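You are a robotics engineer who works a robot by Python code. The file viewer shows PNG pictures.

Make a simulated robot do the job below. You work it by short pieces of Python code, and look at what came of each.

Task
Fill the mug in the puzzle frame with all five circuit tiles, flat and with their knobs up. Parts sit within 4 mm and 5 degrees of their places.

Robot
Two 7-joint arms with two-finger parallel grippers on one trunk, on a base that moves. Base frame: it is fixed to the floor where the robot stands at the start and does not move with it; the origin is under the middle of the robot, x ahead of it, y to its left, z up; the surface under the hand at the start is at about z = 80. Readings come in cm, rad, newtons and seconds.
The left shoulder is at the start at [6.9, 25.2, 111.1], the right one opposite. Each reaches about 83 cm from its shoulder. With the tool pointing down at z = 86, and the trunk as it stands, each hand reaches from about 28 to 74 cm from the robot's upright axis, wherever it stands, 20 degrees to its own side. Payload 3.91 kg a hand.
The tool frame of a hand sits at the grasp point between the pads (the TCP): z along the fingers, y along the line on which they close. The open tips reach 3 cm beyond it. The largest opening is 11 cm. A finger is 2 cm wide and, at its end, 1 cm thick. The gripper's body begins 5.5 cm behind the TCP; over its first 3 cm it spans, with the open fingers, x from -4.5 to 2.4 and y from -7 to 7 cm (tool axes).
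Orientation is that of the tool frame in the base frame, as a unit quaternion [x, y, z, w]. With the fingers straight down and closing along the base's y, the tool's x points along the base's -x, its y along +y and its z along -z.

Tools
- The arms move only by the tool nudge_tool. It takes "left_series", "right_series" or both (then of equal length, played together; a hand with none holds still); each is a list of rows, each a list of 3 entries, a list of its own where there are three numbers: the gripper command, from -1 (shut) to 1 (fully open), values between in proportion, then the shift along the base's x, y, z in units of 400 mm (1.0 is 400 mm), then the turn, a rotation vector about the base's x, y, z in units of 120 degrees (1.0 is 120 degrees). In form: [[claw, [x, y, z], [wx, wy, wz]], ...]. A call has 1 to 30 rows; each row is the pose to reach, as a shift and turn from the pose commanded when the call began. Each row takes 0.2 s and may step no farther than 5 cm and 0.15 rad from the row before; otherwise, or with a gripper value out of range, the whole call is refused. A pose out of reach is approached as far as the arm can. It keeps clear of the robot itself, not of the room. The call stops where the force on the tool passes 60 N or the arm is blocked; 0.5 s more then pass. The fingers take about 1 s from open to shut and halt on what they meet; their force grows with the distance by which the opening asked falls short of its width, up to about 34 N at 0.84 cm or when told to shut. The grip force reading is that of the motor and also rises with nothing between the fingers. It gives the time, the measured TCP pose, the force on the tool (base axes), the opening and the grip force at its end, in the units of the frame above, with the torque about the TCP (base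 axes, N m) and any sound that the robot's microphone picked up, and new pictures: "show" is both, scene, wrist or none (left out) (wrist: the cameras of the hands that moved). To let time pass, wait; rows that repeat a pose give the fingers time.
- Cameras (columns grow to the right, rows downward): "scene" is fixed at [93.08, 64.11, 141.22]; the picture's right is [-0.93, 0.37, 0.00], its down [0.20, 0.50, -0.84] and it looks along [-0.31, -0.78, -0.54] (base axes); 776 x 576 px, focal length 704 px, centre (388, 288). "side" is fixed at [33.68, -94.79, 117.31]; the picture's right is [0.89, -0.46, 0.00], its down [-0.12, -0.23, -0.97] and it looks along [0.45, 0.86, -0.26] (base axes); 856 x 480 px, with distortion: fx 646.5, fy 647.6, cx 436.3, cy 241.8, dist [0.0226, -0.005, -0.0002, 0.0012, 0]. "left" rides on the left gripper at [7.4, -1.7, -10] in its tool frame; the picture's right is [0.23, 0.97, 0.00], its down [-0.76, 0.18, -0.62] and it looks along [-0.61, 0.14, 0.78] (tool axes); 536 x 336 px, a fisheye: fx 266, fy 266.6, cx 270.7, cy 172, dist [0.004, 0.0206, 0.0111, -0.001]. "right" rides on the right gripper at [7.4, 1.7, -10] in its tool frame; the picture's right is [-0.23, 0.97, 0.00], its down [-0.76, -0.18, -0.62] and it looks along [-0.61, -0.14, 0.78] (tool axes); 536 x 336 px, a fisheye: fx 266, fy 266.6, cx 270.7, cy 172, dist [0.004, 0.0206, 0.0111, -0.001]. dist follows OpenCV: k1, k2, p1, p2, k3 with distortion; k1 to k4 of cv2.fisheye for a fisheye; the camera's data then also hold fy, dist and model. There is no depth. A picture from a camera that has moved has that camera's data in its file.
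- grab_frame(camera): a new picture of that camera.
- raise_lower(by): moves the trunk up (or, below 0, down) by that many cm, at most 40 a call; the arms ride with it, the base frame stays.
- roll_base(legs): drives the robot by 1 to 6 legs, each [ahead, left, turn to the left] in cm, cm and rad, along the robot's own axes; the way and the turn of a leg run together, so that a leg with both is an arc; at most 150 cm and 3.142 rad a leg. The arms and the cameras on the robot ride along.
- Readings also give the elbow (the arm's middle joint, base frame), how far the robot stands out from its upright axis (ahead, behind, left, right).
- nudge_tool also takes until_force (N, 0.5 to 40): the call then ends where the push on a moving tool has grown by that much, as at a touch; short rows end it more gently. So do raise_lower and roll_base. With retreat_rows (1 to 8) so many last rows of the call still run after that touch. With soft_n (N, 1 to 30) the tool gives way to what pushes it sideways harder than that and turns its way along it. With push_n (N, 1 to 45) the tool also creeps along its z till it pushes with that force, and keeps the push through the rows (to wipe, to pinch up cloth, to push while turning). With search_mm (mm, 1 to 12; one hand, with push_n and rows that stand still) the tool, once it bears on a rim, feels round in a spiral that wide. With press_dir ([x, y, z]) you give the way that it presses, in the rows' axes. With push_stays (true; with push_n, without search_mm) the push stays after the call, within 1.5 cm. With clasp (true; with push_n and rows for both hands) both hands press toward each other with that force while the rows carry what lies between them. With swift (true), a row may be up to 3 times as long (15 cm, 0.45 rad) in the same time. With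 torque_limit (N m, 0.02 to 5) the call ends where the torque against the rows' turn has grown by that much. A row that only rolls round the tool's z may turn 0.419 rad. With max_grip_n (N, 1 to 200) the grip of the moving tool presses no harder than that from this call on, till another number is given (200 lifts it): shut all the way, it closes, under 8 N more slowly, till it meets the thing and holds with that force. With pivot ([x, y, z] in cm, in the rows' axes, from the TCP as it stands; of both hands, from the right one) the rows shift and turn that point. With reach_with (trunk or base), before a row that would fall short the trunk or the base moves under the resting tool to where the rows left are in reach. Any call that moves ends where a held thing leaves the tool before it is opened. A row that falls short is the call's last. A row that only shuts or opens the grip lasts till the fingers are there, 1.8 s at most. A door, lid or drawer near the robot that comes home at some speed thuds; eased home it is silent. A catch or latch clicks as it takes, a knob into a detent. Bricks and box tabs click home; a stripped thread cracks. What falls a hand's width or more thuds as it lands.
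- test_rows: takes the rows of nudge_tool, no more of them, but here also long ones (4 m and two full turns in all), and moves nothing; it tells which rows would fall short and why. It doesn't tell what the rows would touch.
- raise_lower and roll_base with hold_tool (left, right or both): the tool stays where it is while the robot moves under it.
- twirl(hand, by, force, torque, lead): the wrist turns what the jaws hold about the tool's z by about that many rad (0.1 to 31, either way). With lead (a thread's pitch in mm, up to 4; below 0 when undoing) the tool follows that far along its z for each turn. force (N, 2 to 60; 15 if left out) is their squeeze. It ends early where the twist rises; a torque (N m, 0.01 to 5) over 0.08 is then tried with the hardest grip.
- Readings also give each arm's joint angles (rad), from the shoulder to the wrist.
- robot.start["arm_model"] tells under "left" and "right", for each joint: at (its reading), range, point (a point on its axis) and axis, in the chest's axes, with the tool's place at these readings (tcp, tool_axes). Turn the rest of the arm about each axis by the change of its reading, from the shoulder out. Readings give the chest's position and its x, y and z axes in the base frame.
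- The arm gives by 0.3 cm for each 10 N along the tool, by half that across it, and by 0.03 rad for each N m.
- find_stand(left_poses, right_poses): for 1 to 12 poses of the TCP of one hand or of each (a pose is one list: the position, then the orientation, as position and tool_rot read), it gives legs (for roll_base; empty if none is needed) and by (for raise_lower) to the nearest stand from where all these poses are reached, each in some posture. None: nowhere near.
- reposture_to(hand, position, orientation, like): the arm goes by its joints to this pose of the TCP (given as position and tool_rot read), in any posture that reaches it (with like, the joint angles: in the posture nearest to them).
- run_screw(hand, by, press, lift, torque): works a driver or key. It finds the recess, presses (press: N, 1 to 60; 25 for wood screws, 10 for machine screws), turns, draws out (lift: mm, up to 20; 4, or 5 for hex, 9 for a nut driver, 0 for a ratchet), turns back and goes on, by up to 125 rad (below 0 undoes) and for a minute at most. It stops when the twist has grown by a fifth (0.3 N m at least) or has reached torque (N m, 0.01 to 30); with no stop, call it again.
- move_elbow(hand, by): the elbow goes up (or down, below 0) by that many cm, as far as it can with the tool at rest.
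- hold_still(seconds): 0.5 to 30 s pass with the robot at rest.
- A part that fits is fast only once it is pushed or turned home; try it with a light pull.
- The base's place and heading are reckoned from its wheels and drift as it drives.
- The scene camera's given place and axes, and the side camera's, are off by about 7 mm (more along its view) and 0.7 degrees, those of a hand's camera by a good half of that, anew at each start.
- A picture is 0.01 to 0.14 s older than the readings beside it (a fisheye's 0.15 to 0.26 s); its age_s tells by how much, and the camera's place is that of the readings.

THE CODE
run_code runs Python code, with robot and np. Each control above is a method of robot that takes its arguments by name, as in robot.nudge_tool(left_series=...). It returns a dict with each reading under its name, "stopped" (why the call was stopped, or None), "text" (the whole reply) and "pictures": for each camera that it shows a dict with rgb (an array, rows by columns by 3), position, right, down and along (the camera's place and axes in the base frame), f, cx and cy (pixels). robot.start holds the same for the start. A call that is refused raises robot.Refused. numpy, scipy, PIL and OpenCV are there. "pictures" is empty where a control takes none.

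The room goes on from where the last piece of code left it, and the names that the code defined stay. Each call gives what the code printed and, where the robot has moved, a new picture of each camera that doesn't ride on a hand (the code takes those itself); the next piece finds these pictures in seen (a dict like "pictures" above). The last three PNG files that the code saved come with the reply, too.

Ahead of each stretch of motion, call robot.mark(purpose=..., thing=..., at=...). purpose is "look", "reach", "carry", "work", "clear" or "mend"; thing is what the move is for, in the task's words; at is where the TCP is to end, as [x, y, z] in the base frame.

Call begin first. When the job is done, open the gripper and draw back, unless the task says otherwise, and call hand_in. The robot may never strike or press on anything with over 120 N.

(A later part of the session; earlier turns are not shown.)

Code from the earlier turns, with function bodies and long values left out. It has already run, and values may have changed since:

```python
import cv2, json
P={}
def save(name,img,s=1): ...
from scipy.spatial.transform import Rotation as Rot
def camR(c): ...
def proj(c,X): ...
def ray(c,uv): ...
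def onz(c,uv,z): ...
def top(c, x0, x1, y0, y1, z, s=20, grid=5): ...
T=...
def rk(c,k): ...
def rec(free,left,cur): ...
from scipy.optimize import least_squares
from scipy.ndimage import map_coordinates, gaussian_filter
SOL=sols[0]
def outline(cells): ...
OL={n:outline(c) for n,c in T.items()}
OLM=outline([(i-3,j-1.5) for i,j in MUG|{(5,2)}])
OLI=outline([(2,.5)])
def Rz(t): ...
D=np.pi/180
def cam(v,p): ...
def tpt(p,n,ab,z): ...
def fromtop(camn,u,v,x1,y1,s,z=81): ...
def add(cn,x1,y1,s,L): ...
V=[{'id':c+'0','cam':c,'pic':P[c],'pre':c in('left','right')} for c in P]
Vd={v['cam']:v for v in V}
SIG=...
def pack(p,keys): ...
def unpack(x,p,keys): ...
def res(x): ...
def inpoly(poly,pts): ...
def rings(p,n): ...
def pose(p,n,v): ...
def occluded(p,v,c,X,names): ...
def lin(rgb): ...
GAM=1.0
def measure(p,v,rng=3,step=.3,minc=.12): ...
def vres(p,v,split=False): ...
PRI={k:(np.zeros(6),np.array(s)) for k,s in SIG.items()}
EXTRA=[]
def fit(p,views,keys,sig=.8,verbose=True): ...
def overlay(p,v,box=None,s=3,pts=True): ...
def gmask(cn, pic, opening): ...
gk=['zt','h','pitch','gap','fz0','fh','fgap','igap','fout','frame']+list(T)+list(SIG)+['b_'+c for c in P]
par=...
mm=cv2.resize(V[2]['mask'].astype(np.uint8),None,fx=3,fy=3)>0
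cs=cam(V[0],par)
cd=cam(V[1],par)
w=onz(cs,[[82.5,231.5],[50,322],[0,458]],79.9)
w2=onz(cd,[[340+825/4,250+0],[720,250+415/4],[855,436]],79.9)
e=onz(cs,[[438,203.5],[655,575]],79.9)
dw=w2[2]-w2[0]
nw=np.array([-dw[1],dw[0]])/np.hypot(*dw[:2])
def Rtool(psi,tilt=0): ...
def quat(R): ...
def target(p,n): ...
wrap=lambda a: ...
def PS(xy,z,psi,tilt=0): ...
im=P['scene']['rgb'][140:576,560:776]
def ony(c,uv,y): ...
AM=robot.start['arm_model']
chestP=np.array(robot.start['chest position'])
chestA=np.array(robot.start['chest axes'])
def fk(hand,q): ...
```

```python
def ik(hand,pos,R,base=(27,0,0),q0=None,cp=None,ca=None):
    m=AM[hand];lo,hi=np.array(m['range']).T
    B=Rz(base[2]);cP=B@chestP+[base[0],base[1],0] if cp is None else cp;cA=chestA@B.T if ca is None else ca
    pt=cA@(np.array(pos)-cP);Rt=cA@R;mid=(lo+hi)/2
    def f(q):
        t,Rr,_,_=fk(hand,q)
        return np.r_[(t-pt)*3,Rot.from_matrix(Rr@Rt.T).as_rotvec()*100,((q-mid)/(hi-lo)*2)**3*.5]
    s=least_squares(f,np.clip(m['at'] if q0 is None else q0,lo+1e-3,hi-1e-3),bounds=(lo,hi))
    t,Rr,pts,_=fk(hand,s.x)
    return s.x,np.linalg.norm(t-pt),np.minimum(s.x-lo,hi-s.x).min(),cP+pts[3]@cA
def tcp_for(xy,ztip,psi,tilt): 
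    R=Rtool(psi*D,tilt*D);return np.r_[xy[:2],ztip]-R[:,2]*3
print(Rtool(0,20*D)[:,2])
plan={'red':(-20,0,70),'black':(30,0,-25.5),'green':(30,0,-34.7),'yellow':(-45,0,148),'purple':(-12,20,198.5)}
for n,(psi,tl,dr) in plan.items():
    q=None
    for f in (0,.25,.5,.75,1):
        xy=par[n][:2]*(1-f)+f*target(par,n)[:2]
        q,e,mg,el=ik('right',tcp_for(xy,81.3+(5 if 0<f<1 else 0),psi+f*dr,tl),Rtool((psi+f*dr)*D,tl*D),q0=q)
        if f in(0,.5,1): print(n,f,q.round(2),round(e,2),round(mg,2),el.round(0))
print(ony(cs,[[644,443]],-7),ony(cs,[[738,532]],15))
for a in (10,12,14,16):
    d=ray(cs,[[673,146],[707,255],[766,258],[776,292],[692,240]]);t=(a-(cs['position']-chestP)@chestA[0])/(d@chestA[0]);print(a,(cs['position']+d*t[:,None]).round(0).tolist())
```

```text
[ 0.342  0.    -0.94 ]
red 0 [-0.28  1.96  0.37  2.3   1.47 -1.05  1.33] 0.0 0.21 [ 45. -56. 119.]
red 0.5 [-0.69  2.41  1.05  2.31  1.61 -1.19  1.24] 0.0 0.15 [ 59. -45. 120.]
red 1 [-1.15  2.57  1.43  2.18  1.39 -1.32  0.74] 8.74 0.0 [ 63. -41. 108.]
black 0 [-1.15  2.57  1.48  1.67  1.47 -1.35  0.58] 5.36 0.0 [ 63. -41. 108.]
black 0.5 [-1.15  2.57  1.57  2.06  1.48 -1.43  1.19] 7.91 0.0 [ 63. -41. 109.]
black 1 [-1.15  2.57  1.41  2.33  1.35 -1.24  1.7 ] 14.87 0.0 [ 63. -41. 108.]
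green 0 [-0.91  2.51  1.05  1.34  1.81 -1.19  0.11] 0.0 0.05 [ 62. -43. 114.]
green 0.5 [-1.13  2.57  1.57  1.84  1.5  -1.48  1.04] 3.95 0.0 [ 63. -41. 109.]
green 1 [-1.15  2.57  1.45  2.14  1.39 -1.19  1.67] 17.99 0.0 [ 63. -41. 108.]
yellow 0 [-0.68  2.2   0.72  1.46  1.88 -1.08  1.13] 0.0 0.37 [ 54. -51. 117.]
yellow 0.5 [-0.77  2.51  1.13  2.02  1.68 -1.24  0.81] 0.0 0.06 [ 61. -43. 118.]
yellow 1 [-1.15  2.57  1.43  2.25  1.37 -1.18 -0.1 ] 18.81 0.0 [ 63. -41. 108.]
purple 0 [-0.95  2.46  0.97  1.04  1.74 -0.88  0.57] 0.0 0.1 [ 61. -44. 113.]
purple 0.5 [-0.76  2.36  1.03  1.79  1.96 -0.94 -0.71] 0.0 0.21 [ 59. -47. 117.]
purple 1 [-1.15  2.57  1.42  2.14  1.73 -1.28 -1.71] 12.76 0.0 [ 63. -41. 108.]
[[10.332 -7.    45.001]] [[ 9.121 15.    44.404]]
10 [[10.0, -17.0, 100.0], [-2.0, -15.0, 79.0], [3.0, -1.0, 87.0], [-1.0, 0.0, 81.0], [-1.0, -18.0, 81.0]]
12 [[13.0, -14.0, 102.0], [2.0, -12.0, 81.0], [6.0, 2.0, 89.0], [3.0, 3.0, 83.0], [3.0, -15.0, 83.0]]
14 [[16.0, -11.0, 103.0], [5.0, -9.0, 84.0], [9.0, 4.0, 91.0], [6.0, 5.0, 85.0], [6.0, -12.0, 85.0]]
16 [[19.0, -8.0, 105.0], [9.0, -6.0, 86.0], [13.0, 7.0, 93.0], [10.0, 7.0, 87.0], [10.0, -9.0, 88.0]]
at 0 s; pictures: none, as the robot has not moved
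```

```python
for base in [(27,0,0),(26,4,0.05)]:
  print(base)
  for n,(psi,tl,dr) in plan.items():
    q=np.array([2.2,.7,-1.8,1.8,1.5,-1.2,.6])
    for f in (0,.25,.5,.75,1):
        xy=par[n][:2]*(1-f)+f*target(par,n)[:2]
        q,e,mg,el=ik('right',tcp_for(xy,81.3+(5 if 0<f<1 else 0),psi+f*dr,tl),Rtool((psi+f*dr)*D,tl*D),q0=q,base=base)
        if f in(0,.5,1): print(n,f,q.round(2),round(e,2),round(mg,2),el.round(0))
print('left')
for n,(psi,tl,dr) in {'black':(0,0,-25.5),'green':(-20,15,-34.7)}.items():
    q=None
    for f in (0,.25,.5,.75,1):
        xy=par[n][:2]*(1-f)+f*target(par,n)[:2]
        q,e,mg,el=ik('left',tcp_for(xy,81.3+(5 if 0<f<1 else 0),psi+f*dr,tl),Rtool((psi+f*dr)*D,tl*D),q0=q)
        if f in(0,.5,1): print(n,f,q.round(2),round(e,2),round(mg,2),el.round(0))
```

```text
(27, 0, 0)
red 0 [ 1.59  1.4  -1.33  2.3   1.35 -1.45  1.26] 0.0 0.21 [ 42. -57. 108.]
red 0.5 [ 2.08  0.81 -1.68  2.31  1.5  -1.49  1.23] 0.0 0.2 [ 59. -47. 111.]
red 1 [ 2.01  0.21 -1.74  1.91  1.44 -1.42  0.84] 0.0 0.59 [ 67. -29. 108.]
black 0 [ 1.97  0.36 -1.64  1.41  1.49 -1.45  0.53] 0.0 0.56 [ 66. -34. 107.]
black 0.5 [ 2.11  0.25 -1.69  1.8   1.58 -1.45  1.24] 0.0 0.55 [ 67. -31. 112.]
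black 1 [ 1.98 -0.05 -1.74  1.89  1.43 -1.45  1.88] 0.0 0.35 [ 67. -20. 108.]
green 0 [ 1.93  0.69 -1.57  1.34  1.48 -1.46  0.13] 0.0 0.55 [ 61. -44. 107.]
green 0.5 [ 2.09  0.42 -1.67  1.68  1.57 -1.47  1.05] 0.0 0.53 [ 66. -36. 111.]
green 1 [ 1.96 -0.13 -1.68  1.47  1.46 -1.46  1.69] 0.0 0.27 [ 66. -18. 107.]
yellow 0 [ 1.84  1.08 -1.47  1.46  1.47 -1.45  1.17] 0.0 0.55 [ 52. -53. 107.]
yellow 0.5 [ 2.09  0.69 -1.67  2.02  1.54 -1.48  0.82] 0.0 0.49 [ 61. -44. 111.]
yellow 1 [ 1.96 -0.18 -1.7   1.6   1.45 -1.47 -0.01] 0.0 0.22 [ 66. -16. 107.]
purple 0 [ 1.76  0.73 -1.25  1.04  1.15 -1.23  0.52] 0.0 0.78 [ 60. -45. 104.]
purple 0.5 [ 1.85  0.85 -1.39  1.79  1.62 -1.32 -0.62] 0.0 0.68 [ 58. -48. 106.]
purple 1 [ 1.94  0.07 -1.7   1.69  1.77 -1.47 -1.65] 0.0 0.47 [ 67. -24. 106.]
(26, 4, 0.05)
red 0 [ 1.12  1.55 -0.88  2.25  1.39 -1.38  1.11] 0.0 0.26 [ 39. -54. 110.]
red 0.5 [ 2.03  1.02 -1.62  2.35  1.49 -1.52  1.12] 0.0 0.17 [ 55. -47. 110.]
red 1 [ 2.01  0.4  -1.74  2.02  1.42 -1.42  0.82] 0.0 0.49 [ 66. -29. 108.]
black 0 [ 1.96  0.53 -1.63  1.49  1.48 -1.45  0.49] 0.0 0.56 [ 65. -33. 107.]
black 0.5 [ 2.11  0.43 -1.69  1.9   1.56 -1.46  1.22] 0.0 0.55 [ 66. -30. 112.]
black 1 [ 2.01  0.12 -1.76  2.04  1.42 -1.43  1.91] 0.0 0.48 [ 67. -20. 108.]
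green 0 [ 1.91  0.82 -1.54  1.33  1.48 -1.46  0.04] 0.0 0.55 [ 60. -42. 107.]
green 0.5 [ 2.08  0.59 -1.66  1.76  1.56 -1.48  1.  ] 0.0 0.52 [ 64. -35. 111.]
green 1 [ 1.98  0.05 -1.7   1.63  1.47 -1.44  1.73] 0.0 0.45 [ 67. -18. 108.]
yellow 0 [ 1.8   1.17 -1.42  1.38  1.48 -1.45  1.05] 0.0 0.56 [ 51. -49. 107.]
yellow 0.5 [ 2.06  0.88 -1.64  2.07  1.52 -1.51  0.74] 0.0 0.45 [ 59. -43. 110.]
yellow 1 [ 1.99 -0.   -1.73  1.76  1.46 -1.43  0.03] 0.0 0.4 [ 67. -16. 108.]
purple 0 [ 1.74  0.81 -1.2   0.96  1.18 -1.21  0.4 ] 0.0 0.79 [ 59. -42. 104.]
purple 0.5 [ 1.81  1.   -1.35  1.79  1.66 -1.34 -0.72] 0.0 0.67 [ 55. -46. 106.]
purple 1 [ 1.95  0.25 -1.71  1.82  1.76 -1.46 -1.65] 0.0 0.55 [ 67. -24. 107.]
left
black 0 [ 1.93 -0.19 -1.58  0.86  1.45 -1.49  1.05] 0.0 0.21 [ 66.  16. 106.]
black 0.5 [ 2.11  0.24 -1.69  1.79  1.58 -1.45  1.32] 0.0 0.55 [ 67.  30. 112.]
black 1 [ 2.    0.5  -1.8   2.36  1.34 -1.44  1.43] 0.0 0.16 [ 64.  39. 108.]
green 0 [ 1.88 -0.4  -1.57  0.77  1.19 -1.2   0.86] 7.42 0.0 [ 63.   9. 106.]
green 0.5 [ 2.01  0.12 -1.6   1.59  1.31 -1.36  0.85] 0.0 0.52 [ 67.  26. 109.]
green 1 [ 1.78  0.82 -1.54  2.26  1.17 -1.32  0.5 ] 0.0 0.25 [ 58.  48. 104.]
at 0 s; pictures: none, as the robot has not moved
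```

```python
robot.mark(purpose="reach",thing="red circuit tile",at=[66.5,-27.5,109.8])
r=robot.roll_base(legs=[[27,3,0]])
print(r['text'])
```

```text
time: 2.3
left_position: [75.78, 12.58, 111.39]
left_tool_rot: [-0.001, 1.0, 0.0, 0.0]
left_wrist_force: [-0.6, 1.4, 0.1]
left_ft_torque: [0.01, 0.01, -0.01]
left_opening: 10.99
left_gripper_force: 0.0
left_joint angles: [2.224, 0.38, -1.178, 1.599, 1.735, -2.011, 1.285]
left_elbow: [65.18, 37.94, 116.97]
right_position: [66.4, -27.5, 109.81]
right_tool_rot: [0.0, 1.0, 0.0, 0.001]
right_wrist_force: [0.1, -1.3, -0.7]
right_ft_torque: [-0.01, 0.0, -0.03]
right_opening: 11.0
right_gripper_force: 0.0
right_joint angles: [0.195, 2.236, 0.607, 2.082, 2.22, -1.436, 0.773]
right_elbow: [42.89, -47.27, 131.15]
trunk travel left (down, up): [-37.5, 13.9]
robot x, y, heading: [26.46, 3.04, 0.003]
stands out: [53.6, 29.9, 42.4, 58.4]
chest position: [32.2, 3.12, 112.1]
chest axes: [[0.8747, 0.0004, -0.4847], [-0.0005, 1.0, -0.0001], [0.4847, 0.0003, 0.8747]]
at 2 s; pictures: scene, side
```

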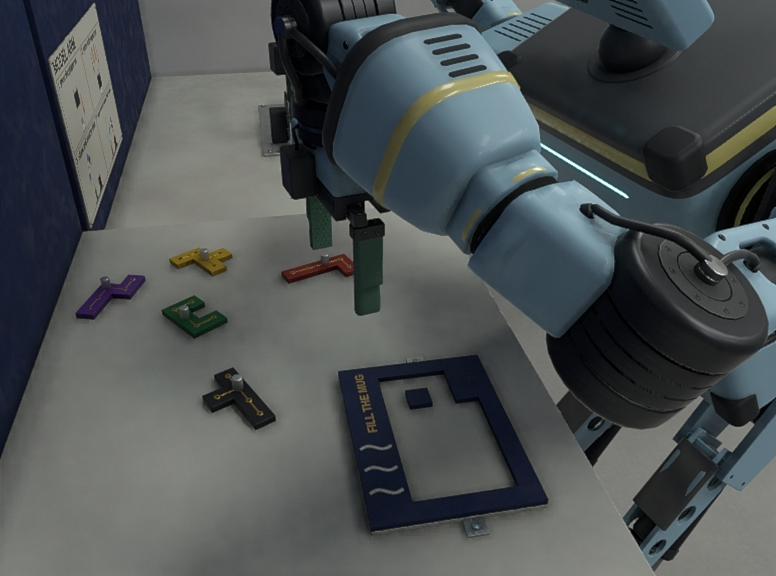

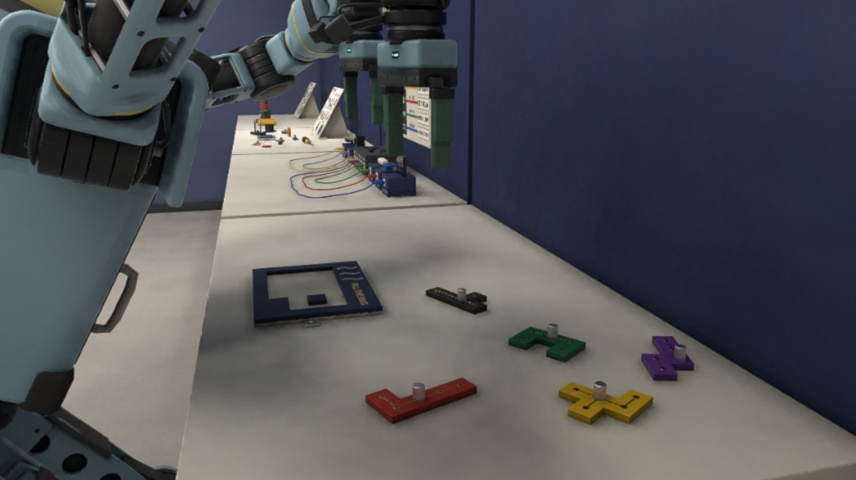

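```python
last=r
def rd(r,h='right'): return np.array(r[h+'_position']),Rot.from_quat(r[h+'_tool_rot']).as_matrix()
for v in V: v['pre']=True
par['drift']=np.zeros(6);PRI['drift']=(np.zeros(6),np.array([.6,.6,.05,.0005,.0005,.01]))
PRI['pitch']=(np.array([3.]),np.array([.01]))
NV=[0]
def addview(cn,objs=None,rng=6,pre=False):
    global last
    r=robot.grab_frame(camera=cn);pic=r['pictures'][cn];NV[0]+=1
    v={'id':'%s%d'%(cn,NV[0]),'cam':cn,'pic':pic,'objs':dict(objs or CUR),'pre':cn in('scene','side')}
    if cn in('left','right'):
        rr=r if cn+'_position' in r else last
        v['tcp'],v['R']=rd(rr,cn);v['open']=rr[cn+'_opening'];v['mask']=gmask(cn,pic,v['open'])
        par['n_'+v['id']]=np.zeros(6);PRI['n_'+v['id']]=(np.zeros(6),np.array([.03,.03,.03,.0015,.0015,.0015]))
    V.append(v);return v
CUR={n:n for n in ['frame']+list(T)}
r0=robot.grab_frame(camera='right');print(r0.keys());print(r0['text'])
vr=addview('right');vl=addview('left')
for v in (vr,vl): print(v['tcp'],(v['pic']['position']-v['tcp'])@v['R'],camR(v['pic'])@v['R'])
def allkeys(views): return gk+['drift']+['n_'+v['id'] for v in views if 'n_'+v['id'] in par]
for it,rg in enumerate((7,3,2)):
    for v in (vr,vl): measure(par,v,rg)
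    par=fit(par,V,allkeys(V),verbose=it==2)
save('o1.png',overlay(par,vr,None,3));save('o2.png',overlay(par,vl,None,2))
```

```text
dict_keys(['stopped', 'text', 'taken', 'pictures'])
taken
[ 66.4  -27.5  109.81] [ 7.19   1.78  -9.964] [[-0.225  0.974 -0.002]
 [-0.763 -0.177 -0.622]
 [-0.606 -0.139  0.783]]
[ 75.78  12.58 111.39] [  7.183  -1.666 -10.   ] [[ 0.228  0.974  0.001]
 [-0.761  0.179 -0.624]
 [-0.607  0.142  0.782]]
mad {'scene0': (632, 0.09), 'side0': (500, 0.1), 'left0': (368, 0.12), 'right0': (180, 0.09), 'right1': (321, 0.11), 'left2': (210, 0.14)}
zt [79.728] +- [0.237]
h [0.893] +- [0.028]
pitch [2.997] +- [0.009]
gap [0.078] +- [0.014]
fz0 [0.59] +- [0.032]
fh [0.712] +- [0.032]
fgap [0.023] +- [0.017]
igap [0.039] +- [0.02]
fout [12.948 12.961  8.46  10.96 ] +- [0.055 0.049 0.034 0.042]
frame [62.629  8.18  -1.772] +- [0.22  0.211 0.003]
red [ 63.282 -35.103  -1.423] +- [0.234 0.221 0.005]
black [83.822 -8.773 -1.325] +- [0.218 0.21  0.005]
green [ 87.631 -27.781  -1.166] +- [0.23  0.224 0.007]
yellow [ 81.699 -44.24   -1.213] +- [0.247 0.24  0.006]
purple [ 97.878 -40.928  -2.095] +- [0.255 0.253 0.006]
c_scene [-0.112 -0.086  0.68  -0.007 -0.014 -0.004] +- [0.334 0.249 0.358 0.001 0.003 0.002]
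c_side [ 0.438  0.426 -0.127  0.001 -0.001  0.   ] +- [0.32  0.234 0.345 0.001 0.003 0.001]
c_left [ 0.23   0.033  0.104 -0.004  0.001  0.004] +- [0.209 0.205 0.231 0.002 0.002 0.002]
c_right [-0.056  0.033 -0.403  0.006  0.002  0.002] +- [0.215 0.202 0.234 0.002 0.002 0.002]
b_scene [-0.057] +- [0.079]
b_side [-0.028] +- [0.081]
b_left [-0.148] +- [0.063]
b_right [0.017] +- [0.065]
drift [ 0.29   0.085 -0.023  0.     0.     0.003] +- [0.103 0.149 0.041 0.    0.    0.002]
at 2 s; pictures: o1.png, o2.png
```

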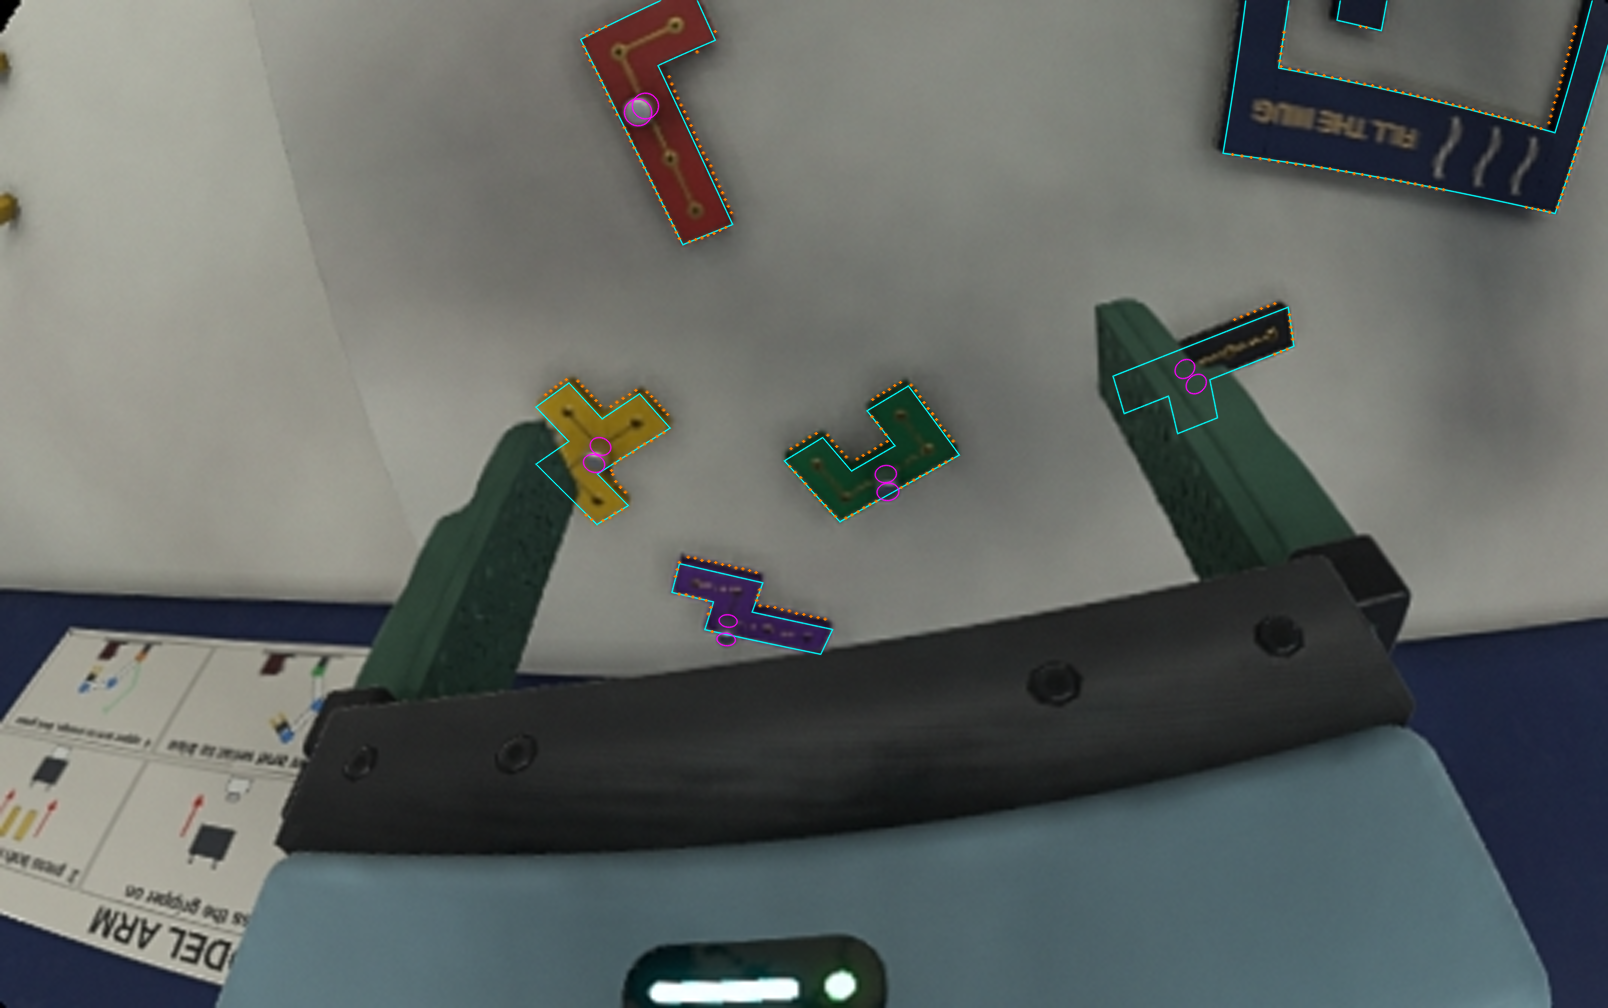

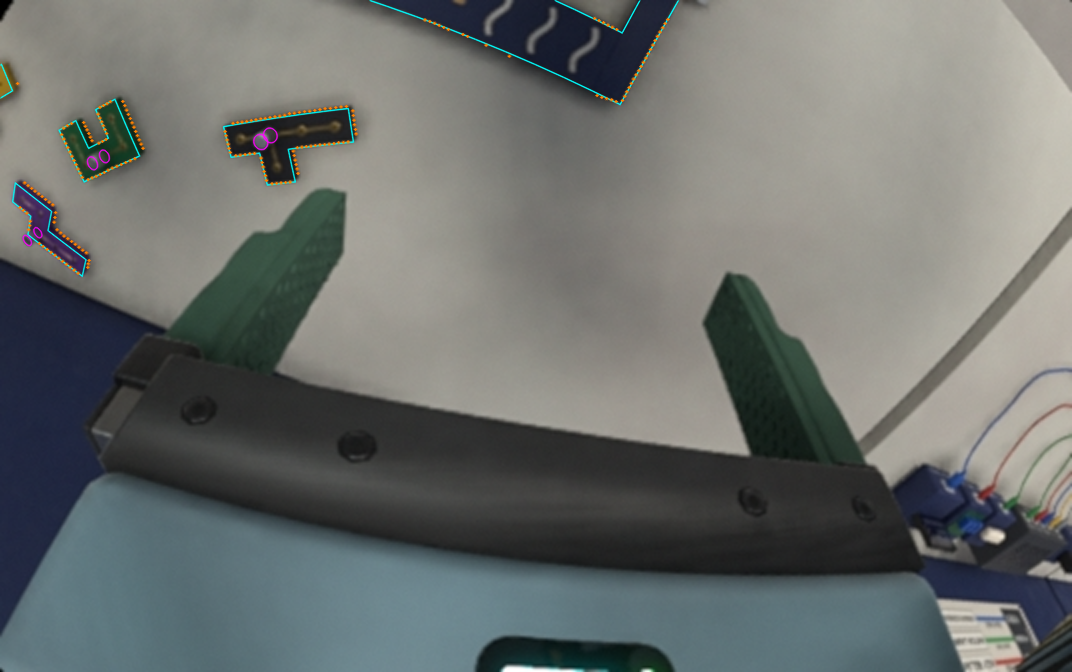

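```python
def g_of(open_cm): return float(np.clip(open_cm/11*2-1,-1,1))
def row(g,p0,R0,p,R):
    return [float(g),[float(a) for a in (np.array(p)-p0)/40],[float(a) for a in Rot.from_matrix(R@R0.T).as_rotvec()/(120*D)]]
p0,R0=rd(last);pl,Rl=rd(last,'left')
tg=target(par,'red')
rows=[row(0,p0,R0,[*par['red'][:2],90],Rtool(-45*D)),row(0,p0,R0,[*par['red'][:2],84],Rtool(-45*D)),row(0,p0,R0,[*par['red'][:2],89],Rtool(-45*D)),row(0,p0,R0,[*tg[:2],89],Rtool(25*D)),row(0,p0,R0,[*tg[:2],84.5],Rtool(25*D))]
for park in ([60,52,106],[55,55,106]):
    lr=[row(1,pl,Rl,park,Rtool(30*D))]*5
    t=robot.test_rows(left_series=lr,right_series=rows);print(t['text'])
    print(ik('left',park,Rtool(30*D),base=(27,3,0)))
print(ik('right',[*par['red'][:2],92],Rtool(-45*D),base=(27,3,0),q0=[2.2,.7,-1.8,1.8,1.5,-1.2,.6]))
```

```text
right hand would fall short: row 4, 5 (row 4: joint 2 at its end (1 is at the shoulder); short by 8.5 cm and 0.297 rad; another posture of the arm reaches the last pose; with reach_with the robot looks for a place from which the rows are in reach)
(array([ 0.973,  2.059, -0.344,  2.067,  2.031, -1.51 ,  0.809]), np.float64(0.00043400295630496665), np.float64(0.4466958840380775), array([ 29.739,  58.074, 125.533]))
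right hand would fall short: row 4, 5 (row 4: joint 1, 2 at its end (1 is at the shoulder); short by 8.5 cm and 0.297 rad; another posture of the arm reaches the last pose; with reach_with the robot looks for a place from which the rows are in reach)
(array([ 1.276,  2.135, -0.637,  2.11 ,  2.018, -1.545,  0.685]), np.float64(0.0005886439010904297), np.float64(0.40327125044554224), array([ 24.22 ,  57.278, 124.492]))
(array([ 1.75 ,  1.478, -1.234,  2.284,  1.556, -1.599,  1.587]), np.float64(0.0009254008779647234), np.float64(0.22898583631083058), array([ 39.762, -55.067, 110.165]))
at 2 s; pictures: scene, side
```

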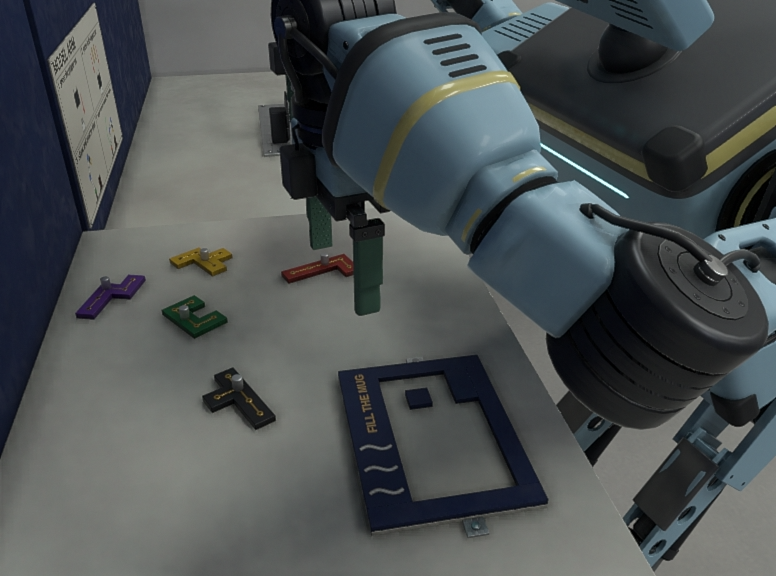

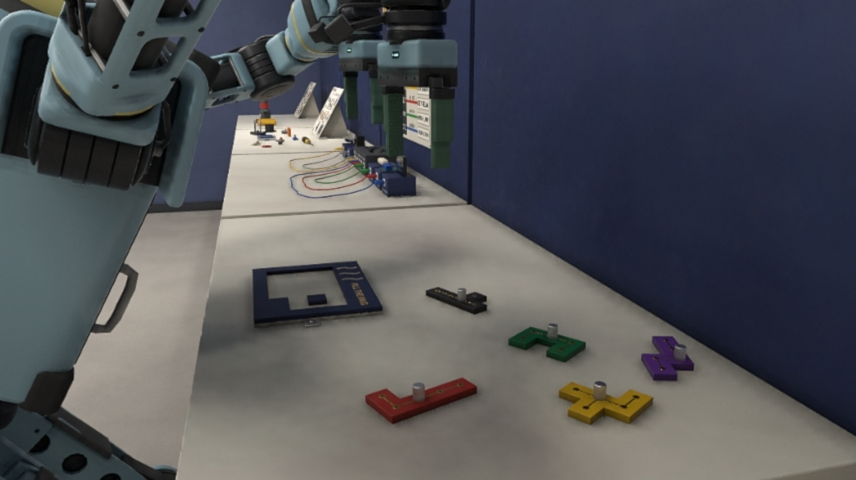

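```python
pw=[64.3,-32.8,97.];Rw=Rtool(-28*D)
q,e,mg,el=ik('right',pw,Rw,base=(27,3,0),q0=[2.2,.7,-1.8,1.8,1.5,-1.2,.6]);print(q,e,mg,el)
qa=np.array(last['right_joint angles']);cP=np.array(last['chest position']);cA=np.array(last['chest axes'])
dev=[]
for f in np.linspace(0,1,7):
    t,R,pts,_=fk('right',qa+(q-qa)*f);print((cP+t@cA).round(1),(cA.T@R)[:,2].round(2),(cP+pts[3]@cA).round(0));dev.append((cP+t@cA)[2])
assert e<.1 and q[0]>1.2 and min(dev)>92
robot.mark(purpose="reach",thing="red circuit tile",at=[float(par['red'][0]),float(par['red'][1]),84.0])
last=robot.reposture_to(hand='right',position=pw,orientation=[float(a) for a in quat(Rw)],like=[float(a) for a in q])
print(last['text'])
v=addview('right');print(v['tcp'],(v['pic']['position']-v['tcp'])@v['R'],camR(v['pic'])@v['R'])
for it,rg in enumerate((7,3,2)):
    measure(par,v,rg);par=fit(par,V,allkeys(V),verbose=it==2)
save('o1.png',overlay(par,v,None,3))
```

```text
[ 2.04   1.39  -1.359  2.267  1.679 -1.71   1.373] 0.0008807684718773603 0.24598002760428894 [ 42.738 -54.403 111.423]
[ 66.6 -27.5 109.9] [-0.  0. -1.] [ 43. -47. 131.]
[ 64.5 -35.2 109.4] [ 0.04 -0.   -1.  ] [ 37. -50. 129.]
[ 62.2 -39.5 106.8] [ 0.05  0.04 -1.  ] [ 33. -53. 124.]
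[ 61.2 -40.5 103.1] [ 0.04  0.11 -0.99] [ 32. -55. 118.]
[ 61.6 -38.7  99.8] [ 0.02  0.14 -0.99] [ 34. -55. 114.]
[ 62.9 -35.6  97.7] [-0.01  0.11 -0.99] [ 38. -55. 111.]
[ 64.4 -32.7  97. ] [-0. -0. -1.] [ 43. -54. 111.]
time: 6.6
left_position: [75.78, 12.61, 111.42]
left_tool_rot: [-0.001, 1.0, 0.0, 0.0]
left_wrist_force: [-1.3, 0.6, 0.4]
left_ft_torque: [0.02, -0.01, 0.0]
left_opening: 10.99
left_gripper_force: 0.1
left_joint angles: [2.227, 0.38, -1.175, 1.599, 1.737, -2.012, 1.285]
left_elbow: [65.18, 38.23, 116.93]
right_position: [64.34, -32.82, 97.04]
right_tool_rot: [0.242, 0.97, 0.001, 0.0]
right_wrist_force: [1.2, 0.8, 0.2]
right_ft_torque: [-0.02, 0.0, -0.01]
right_opening: 11.0
right_gripper_force: 0.0
right_joint angles: [1.962, 1.389, -1.267, 2.264, 1.679, -1.728, 1.37]
right_elbow: [42.61, -54.44, 110.87]
trunk travel left (down, up): [-37.5, 13.9]
robot x, y, heading: [26.49, 3.05, 0.003]
stands out: [53.6, 30.0, 42.4, 64.4]
chest position: [32.13, 3.23, 111.86]
chest axes: [[0.8742, 0.0003, -0.4856], [-0.0004, 1.0, -0.0001], [0.4856, 0.0003, 0.8742]]
[ 64.34 -32.82  97.04] [ 7.446  1.656 -9.963] [[-0.229  0.973  0.001]
 [-0.763 -0.179 -0.622]
 [-0.605 -0.143  0.783]]
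mad {'scene0': (632, 0.1), 'side0': (500, 0.11), 'left0': (368, 0.13), 'right0': (180, 0.08), 'right1': (321, 0.13), 'left2': (210, 0.14), 'right3': (226, 0.18)}
zt [79.918] +- [0.224]
h [0.872] +- [0.027]
pitch [2.991] +- [0.008]
gap [0.064] +- [0.012]
fz0 [0.576] +- [0.031]
fh [0.716] +- [0.032]
fgap [0.017] +- [0.016]
igap [0.035] +- [0.02]
fout [12.928 12.934  8.443 10.936] +- [0.051 0.044 0.031 0.039]
frame [62.245  8.388 -1.774] +- [0.139 0.138 0.003]
red [ 62.78  -34.766  -1.426] +- [0.112 0.123 0.004]
black [83.337 -8.557 -1.328] +- [0.128 0.14  0.005]
green [ 87.098 -27.506  -1.167] +- [0.129 0.144 0.006]
yellow [ 81.157 -43.908  -1.215] +- [0.136 0.147 0.006]
purple [ 97.284 -40.633  -2.097] +- [0.157 0.173 0.006]
c_scene [ 0.175 -0.178  0.827 -0.007 -0.017 -0.005] +- [0.32  0.231 0.322 0.001 0.003 0.002]
c_side [-0.33   0.339  0.073  0.001 -0.003 -0.   ] +- [0.242 0.226 0.235 0.001 0.003 0.001]
c_left [ 0.494 -0.158 -0.154 -0.005  0.001  0.002] +- [0.154 0.179 0.198 0.002 0.002 0.002]
c_right [ 0.153 -0.254 -0.682  0.004  0.003 -0.   ] +- [0.125 0.165 0.18  0.002 0.002 0.002]
b_scene [-0.087] +- [0.075]
b_side [-0.043] +- [0.077]
b_left [-0.176] +- [0.061]
b_right [-0.007] +- [0.065]
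drift [ 0.348  0.1   -0.011 -0.     0.     0.003] +- [0.092 0.139 0.04  0.    0.    0.001]
at 7 s; pictures: scene, side, o1.png
```

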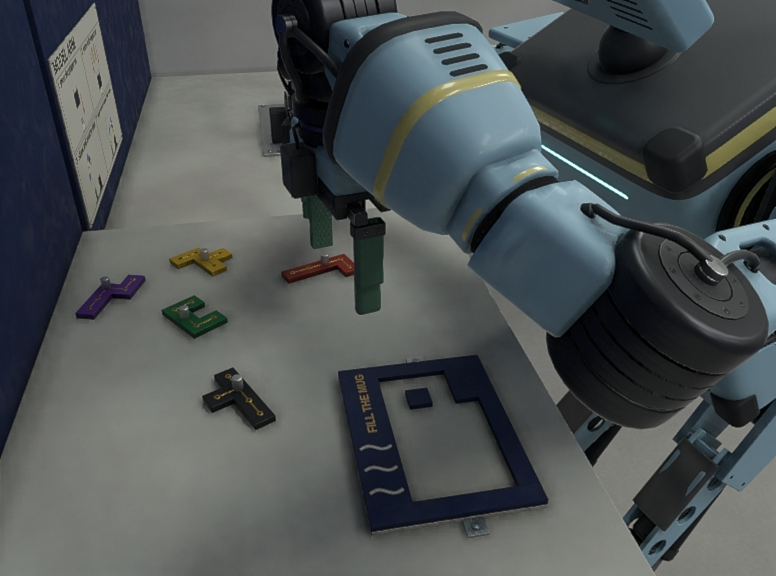

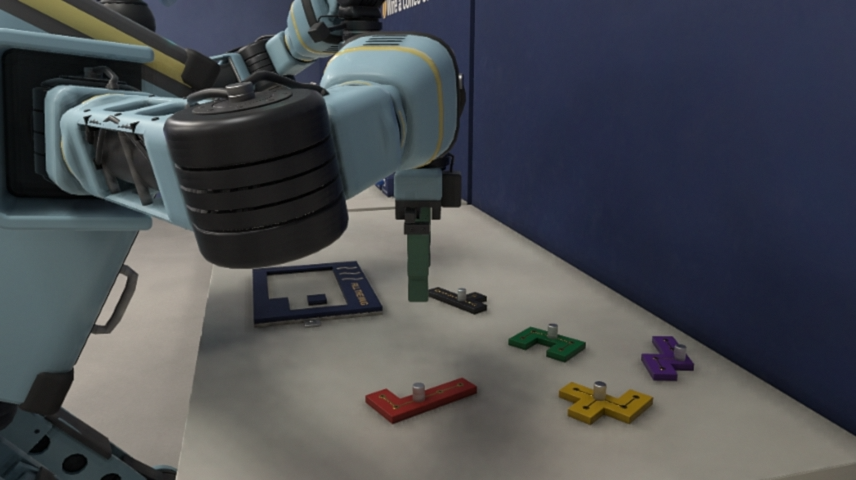

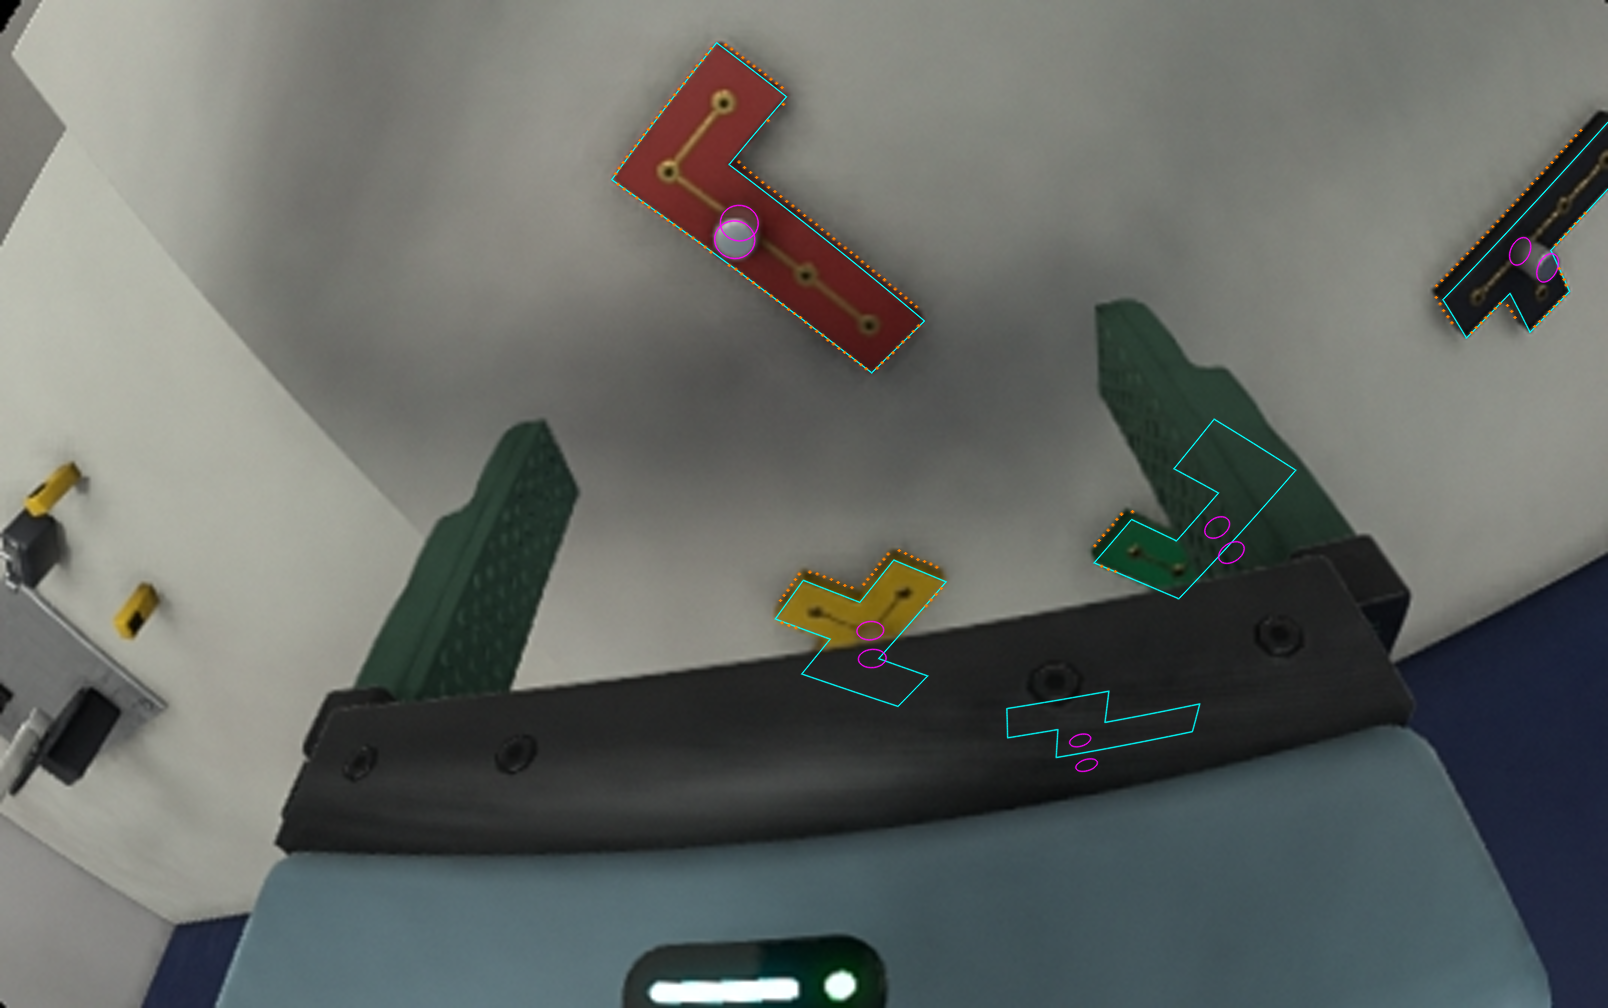

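```python
for k in PRI:
    if k.startswith('n_'): PRI[k]=(np.zeros(6),np.array([.08,.08,.08,.002,.002,.002]))
for k in ('n_right1','n_left2'): PRI[k]=(np.zeros(6),np.array([.2,.1,.1,.002,.002,.002]))
# nominal mount from the readings
Rn=np.array([[-.227,.974,0],[-.762,-.178,-.623],[-.607,-.141,.782]])
NOM=dict(P['right']);NOM.update(position=np.array([7.42,1.68,-9.97]),right=Rn[0],down=Rn[1],along=Rn[2])
def toolcam(p): return cam({'id':'x','cam':'right','pic':NOM},p)
pts=np.array([[1,5.5,3],[-1,5.5,3],[1,-5.5,3],[-1,-5.5,3]])
print('nominal',(proj(NOM,pts)+.5)*3-.5);print('fitted',(proj(toolcam(par),pts)+.5)*3-.5)
im=v['pic']['rgb'];a=cv2.resize(im[85:165,345:425],None,fx=10,fy=10,interpolation=cv2.INTER_CUBIC);b=cv2.resize(im[125:205,130:210],None,fx=10,fy=10,interpolation=cv2.INTER_CUBIC)
save('tips.png',(np.clip((np.hstack([b,a])/255.)**.6*1.2,0,1)*255).astype(np.uint8))
```

```text
nominal [[1098.793  302.851]
 [1102.757  395.985]
 [ 532.826  419.924]
 [ 571.245  498.372]]
fitted [[1081.931  321.306]
 [1086.567  409.915]
 [ 538.809  433.135]
 [ 575.843  507.588]]
at 7 s; pictures: tips.png
```

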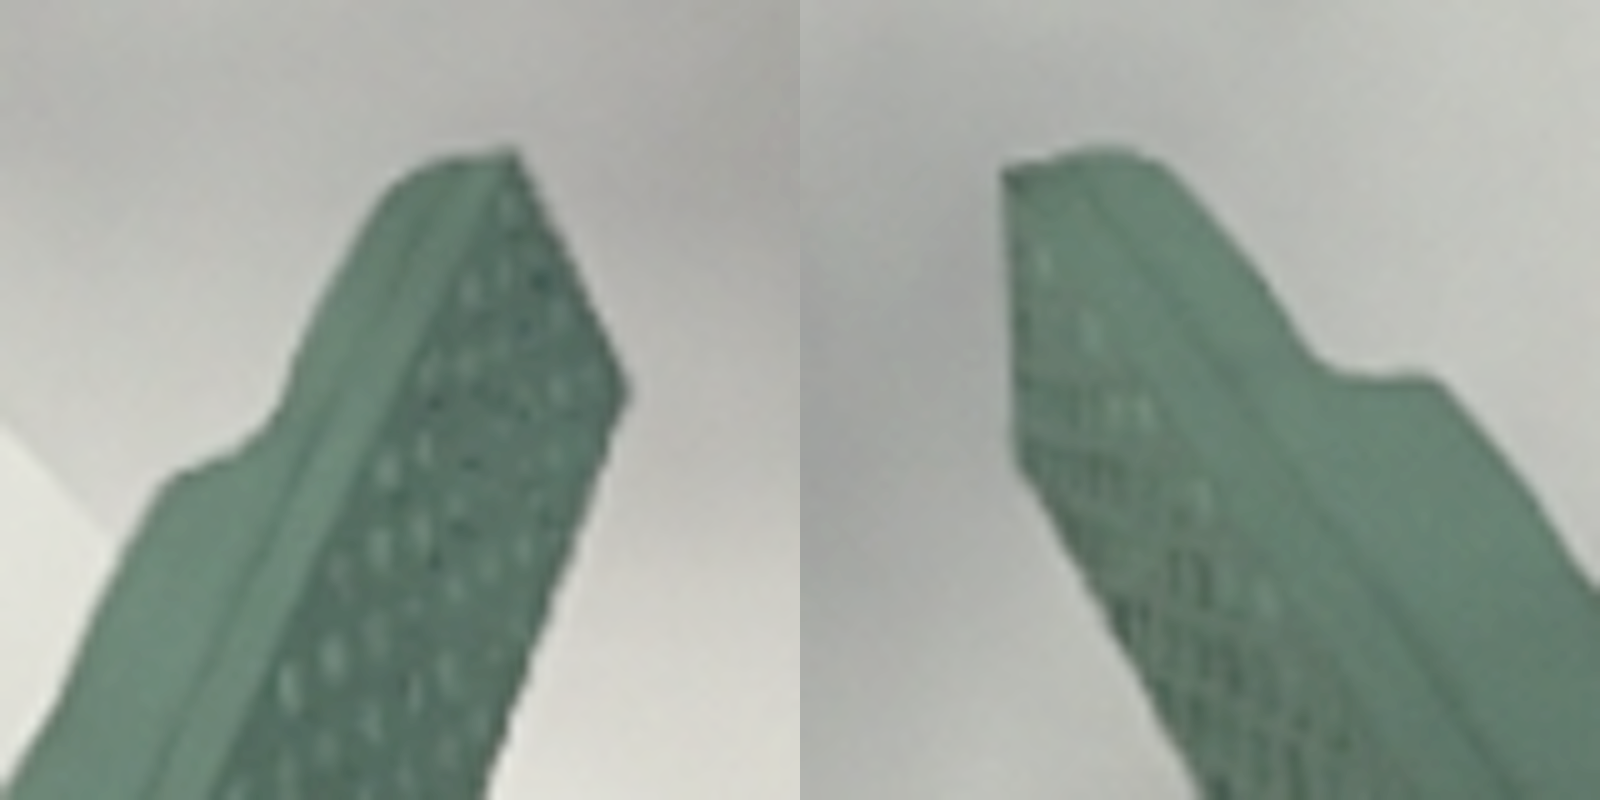

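```python
par['pad']=np.array([1.,3.]);PRI['pad']=(np.array([1.,3.]),np.array([.05,.05]))
TIPS=[(11.0,np.array([[364.65,101.35],[365.95,130.75],[180.95,139.15],[192.85,163.55]]),[0,1,2,3])]
def tipres(p):
    c=toolcam(p);w,z=p['pad'];r=[]
    for o,uv,idx in TIPS:
        X=np.array([[w,o/2,z],[-w,o/2,z],[w,-o/2,z],[-w,-o/2,z]])[idx];r.append((proj(c,X)-uv).ravel()/.5)
    return np.concatenate(r)
EXTRA[:]=[tipres];gk.append('pad')
par=fit(par,V,allkeys(V));print(tipres(par)*.5)
for k in par:
    if k.startswith('n_'): print(k,par[k])
from scipy.interpolate import PchipInterpolator
def yaw_of(R): return np.arctan2(-R[0,1],R[1,1])
def smooth_rows(p0,R0,way,g0,n=None,vmax=4.3,wmax=.135,grip_span=(0,1)):
    """way: list of (pos, psi_rad (unwrapped), tilt_rad); a rounded path from the present pose"""
    psi0=yaw_of(R0);t0=np.arcsin(np.clip((Rz(-psi0)@R0)[0,2],-1,1))
    W=np.array([np.r_[p0,psi0,t0]]+[np.r_[p,a,b] for p,a,b in way])
    E0=R0@Rtool(psi0,t0).T   # small rest of the start orientation, faded out
    cost=lambda d:np.maximum(np.linalg.norm(d[:,:3],axis=1)/vmax,np.hypot(d[:,3],d[:,4])/wmax)
    s=np.r_[0,np.cumsum(np.maximum(cost(np.diff(W,axis=0)),1e-3))]
    f=PchipInterpolator(s,W);u=np.linspace(0,s[-1],600);Q=f(u);L=np.r_[0,np.cumsum(cost(np.diff(Q,axis=0)))]
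    if n is None: n=int(np.ceil(L[-1]))+2
    vel=np.ones(n)
    if n>=4: vel[0]=.45;vel[-1]=.35;vel[-2]=.75
    fr=np.cumsum(vel)/vel.sum();Q=f(np.interp(fr*L[-1],L,u))
    rows=[]
    for q,a in zip(Q,fr):
        R=Rot.from_rotvec(Rot.from_matrix(E0).as_rotvec()*(1-a)).as_matrix()@Rtool(q[3],q[4])
        g=g0[0]+(g0[1]-g0[0])*np.clip((a-grip_span[0])/(grip_span[1]-grip_span[0]),0,1) if isinstance(g0,tuple) else g0
        rows.append(row(g,p0,R0,q[:3],R))
    return rows
p0,R0=rd(last);pl,Rl=rd(last,'left')
hover=np.r_[par['red'][:2],87.0]
lr=smooth_rows(pl,Rl,[(np.array([64,43,107.]),25*D,0)],1.0)
rr=smooth_rows(p0,R0,[(hover,-45*D,0)],(1.0,g_of(3.2)),n=len(lr),grip_span=(0,.8))
print(len(lr),robot.test_rows(left_series=lr,right_series=rr)['text'])
```

```text
mad {'scene0': (632, 0.1), 'side0': (500, 0.1), 'left0': (368, 0.12), 'right0': (180, 0.09), 'right1': (321, 0.11), 'left2': (210, 0.12), 'right3': (226, 0.12)}
zt [79.861] +- [0.132]
h [0.879] +- [0.026]
pitch [2.995] +- [0.008]
gap [0.067] +- [0.012]
fz0 [0.581] +- [0.031]
fh [0.715] +- [0.031]
fgap [0.02] +- [0.016]
igap [0.036] +- [0.02]
fout [12.947 12.952  8.457 10.955] +- [0.053 0.046 0.032 0.04 ]
frame [62.365  8.148 -1.773] +- [0.125 0.118 0.003]
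red [ 62.985 -35.079  -1.424] +- [0.084 0.072 0.003]
black [83.533 -8.806 -1.327] +- [0.123 0.099 0.004]
green [ 87.327 -27.781  -1.166] +- [0.121 0.091 0.006]
yellow [ 81.398 -44.219  -1.214] +- [0.115 0.099 0.005]
purple [ 97.555 -40.922  -2.096] +- [0.148 0.12  0.005]
c_scene [-0.052 -0.193  0.698 -0.006 -0.015 -0.005] +- [0.254 0.178 0.319 0.001 0.002 0.002]
c_side [ 0.167  0.338 -0.085  0.001 -0.002 -0.   ] +- [0.205 0.143 0.196 0.001 0.002 0.001]
c_left [ 0.304 -0.05  -0.027 -0.004  0.001  0.003] +- [0.129 0.139 0.119 0.002 0.002 0.002]
c_right [-0.057  0.044 -0.423  0.004  0.001  0.001] +- [0.037 0.048 0.057 0.002 0.002 0.002]
b_scene [-0.079] +- [0.075]
b_side [-0.038] +- [0.077]
b_left [-0.171] +- [0.06]
b_right [-0.002] +- [0.064]
pad [0.97  3.002] +- [0.016 0.049]
drift [ 0.179 -0.024 -0.003 -0.     0.     0.003] +- [0.122 0.15  0.043 0.    0.    0.002]
[-0.017  0.08  -0.029 -0.061 -0.004 -0.168  0.045  0.214]
n_right1 [-0.258 -0.001  0.069 -0.001 -0.001  0.002]
n_left2 [-0.049 -0.113  0.056 -0.002  0.    -0.   ]
n_right3 [ 0.046  0.074 -0.073  0.004 -0.001 -0.001]
10 every row is in reach
at 7 s; pictures: scene, side
```

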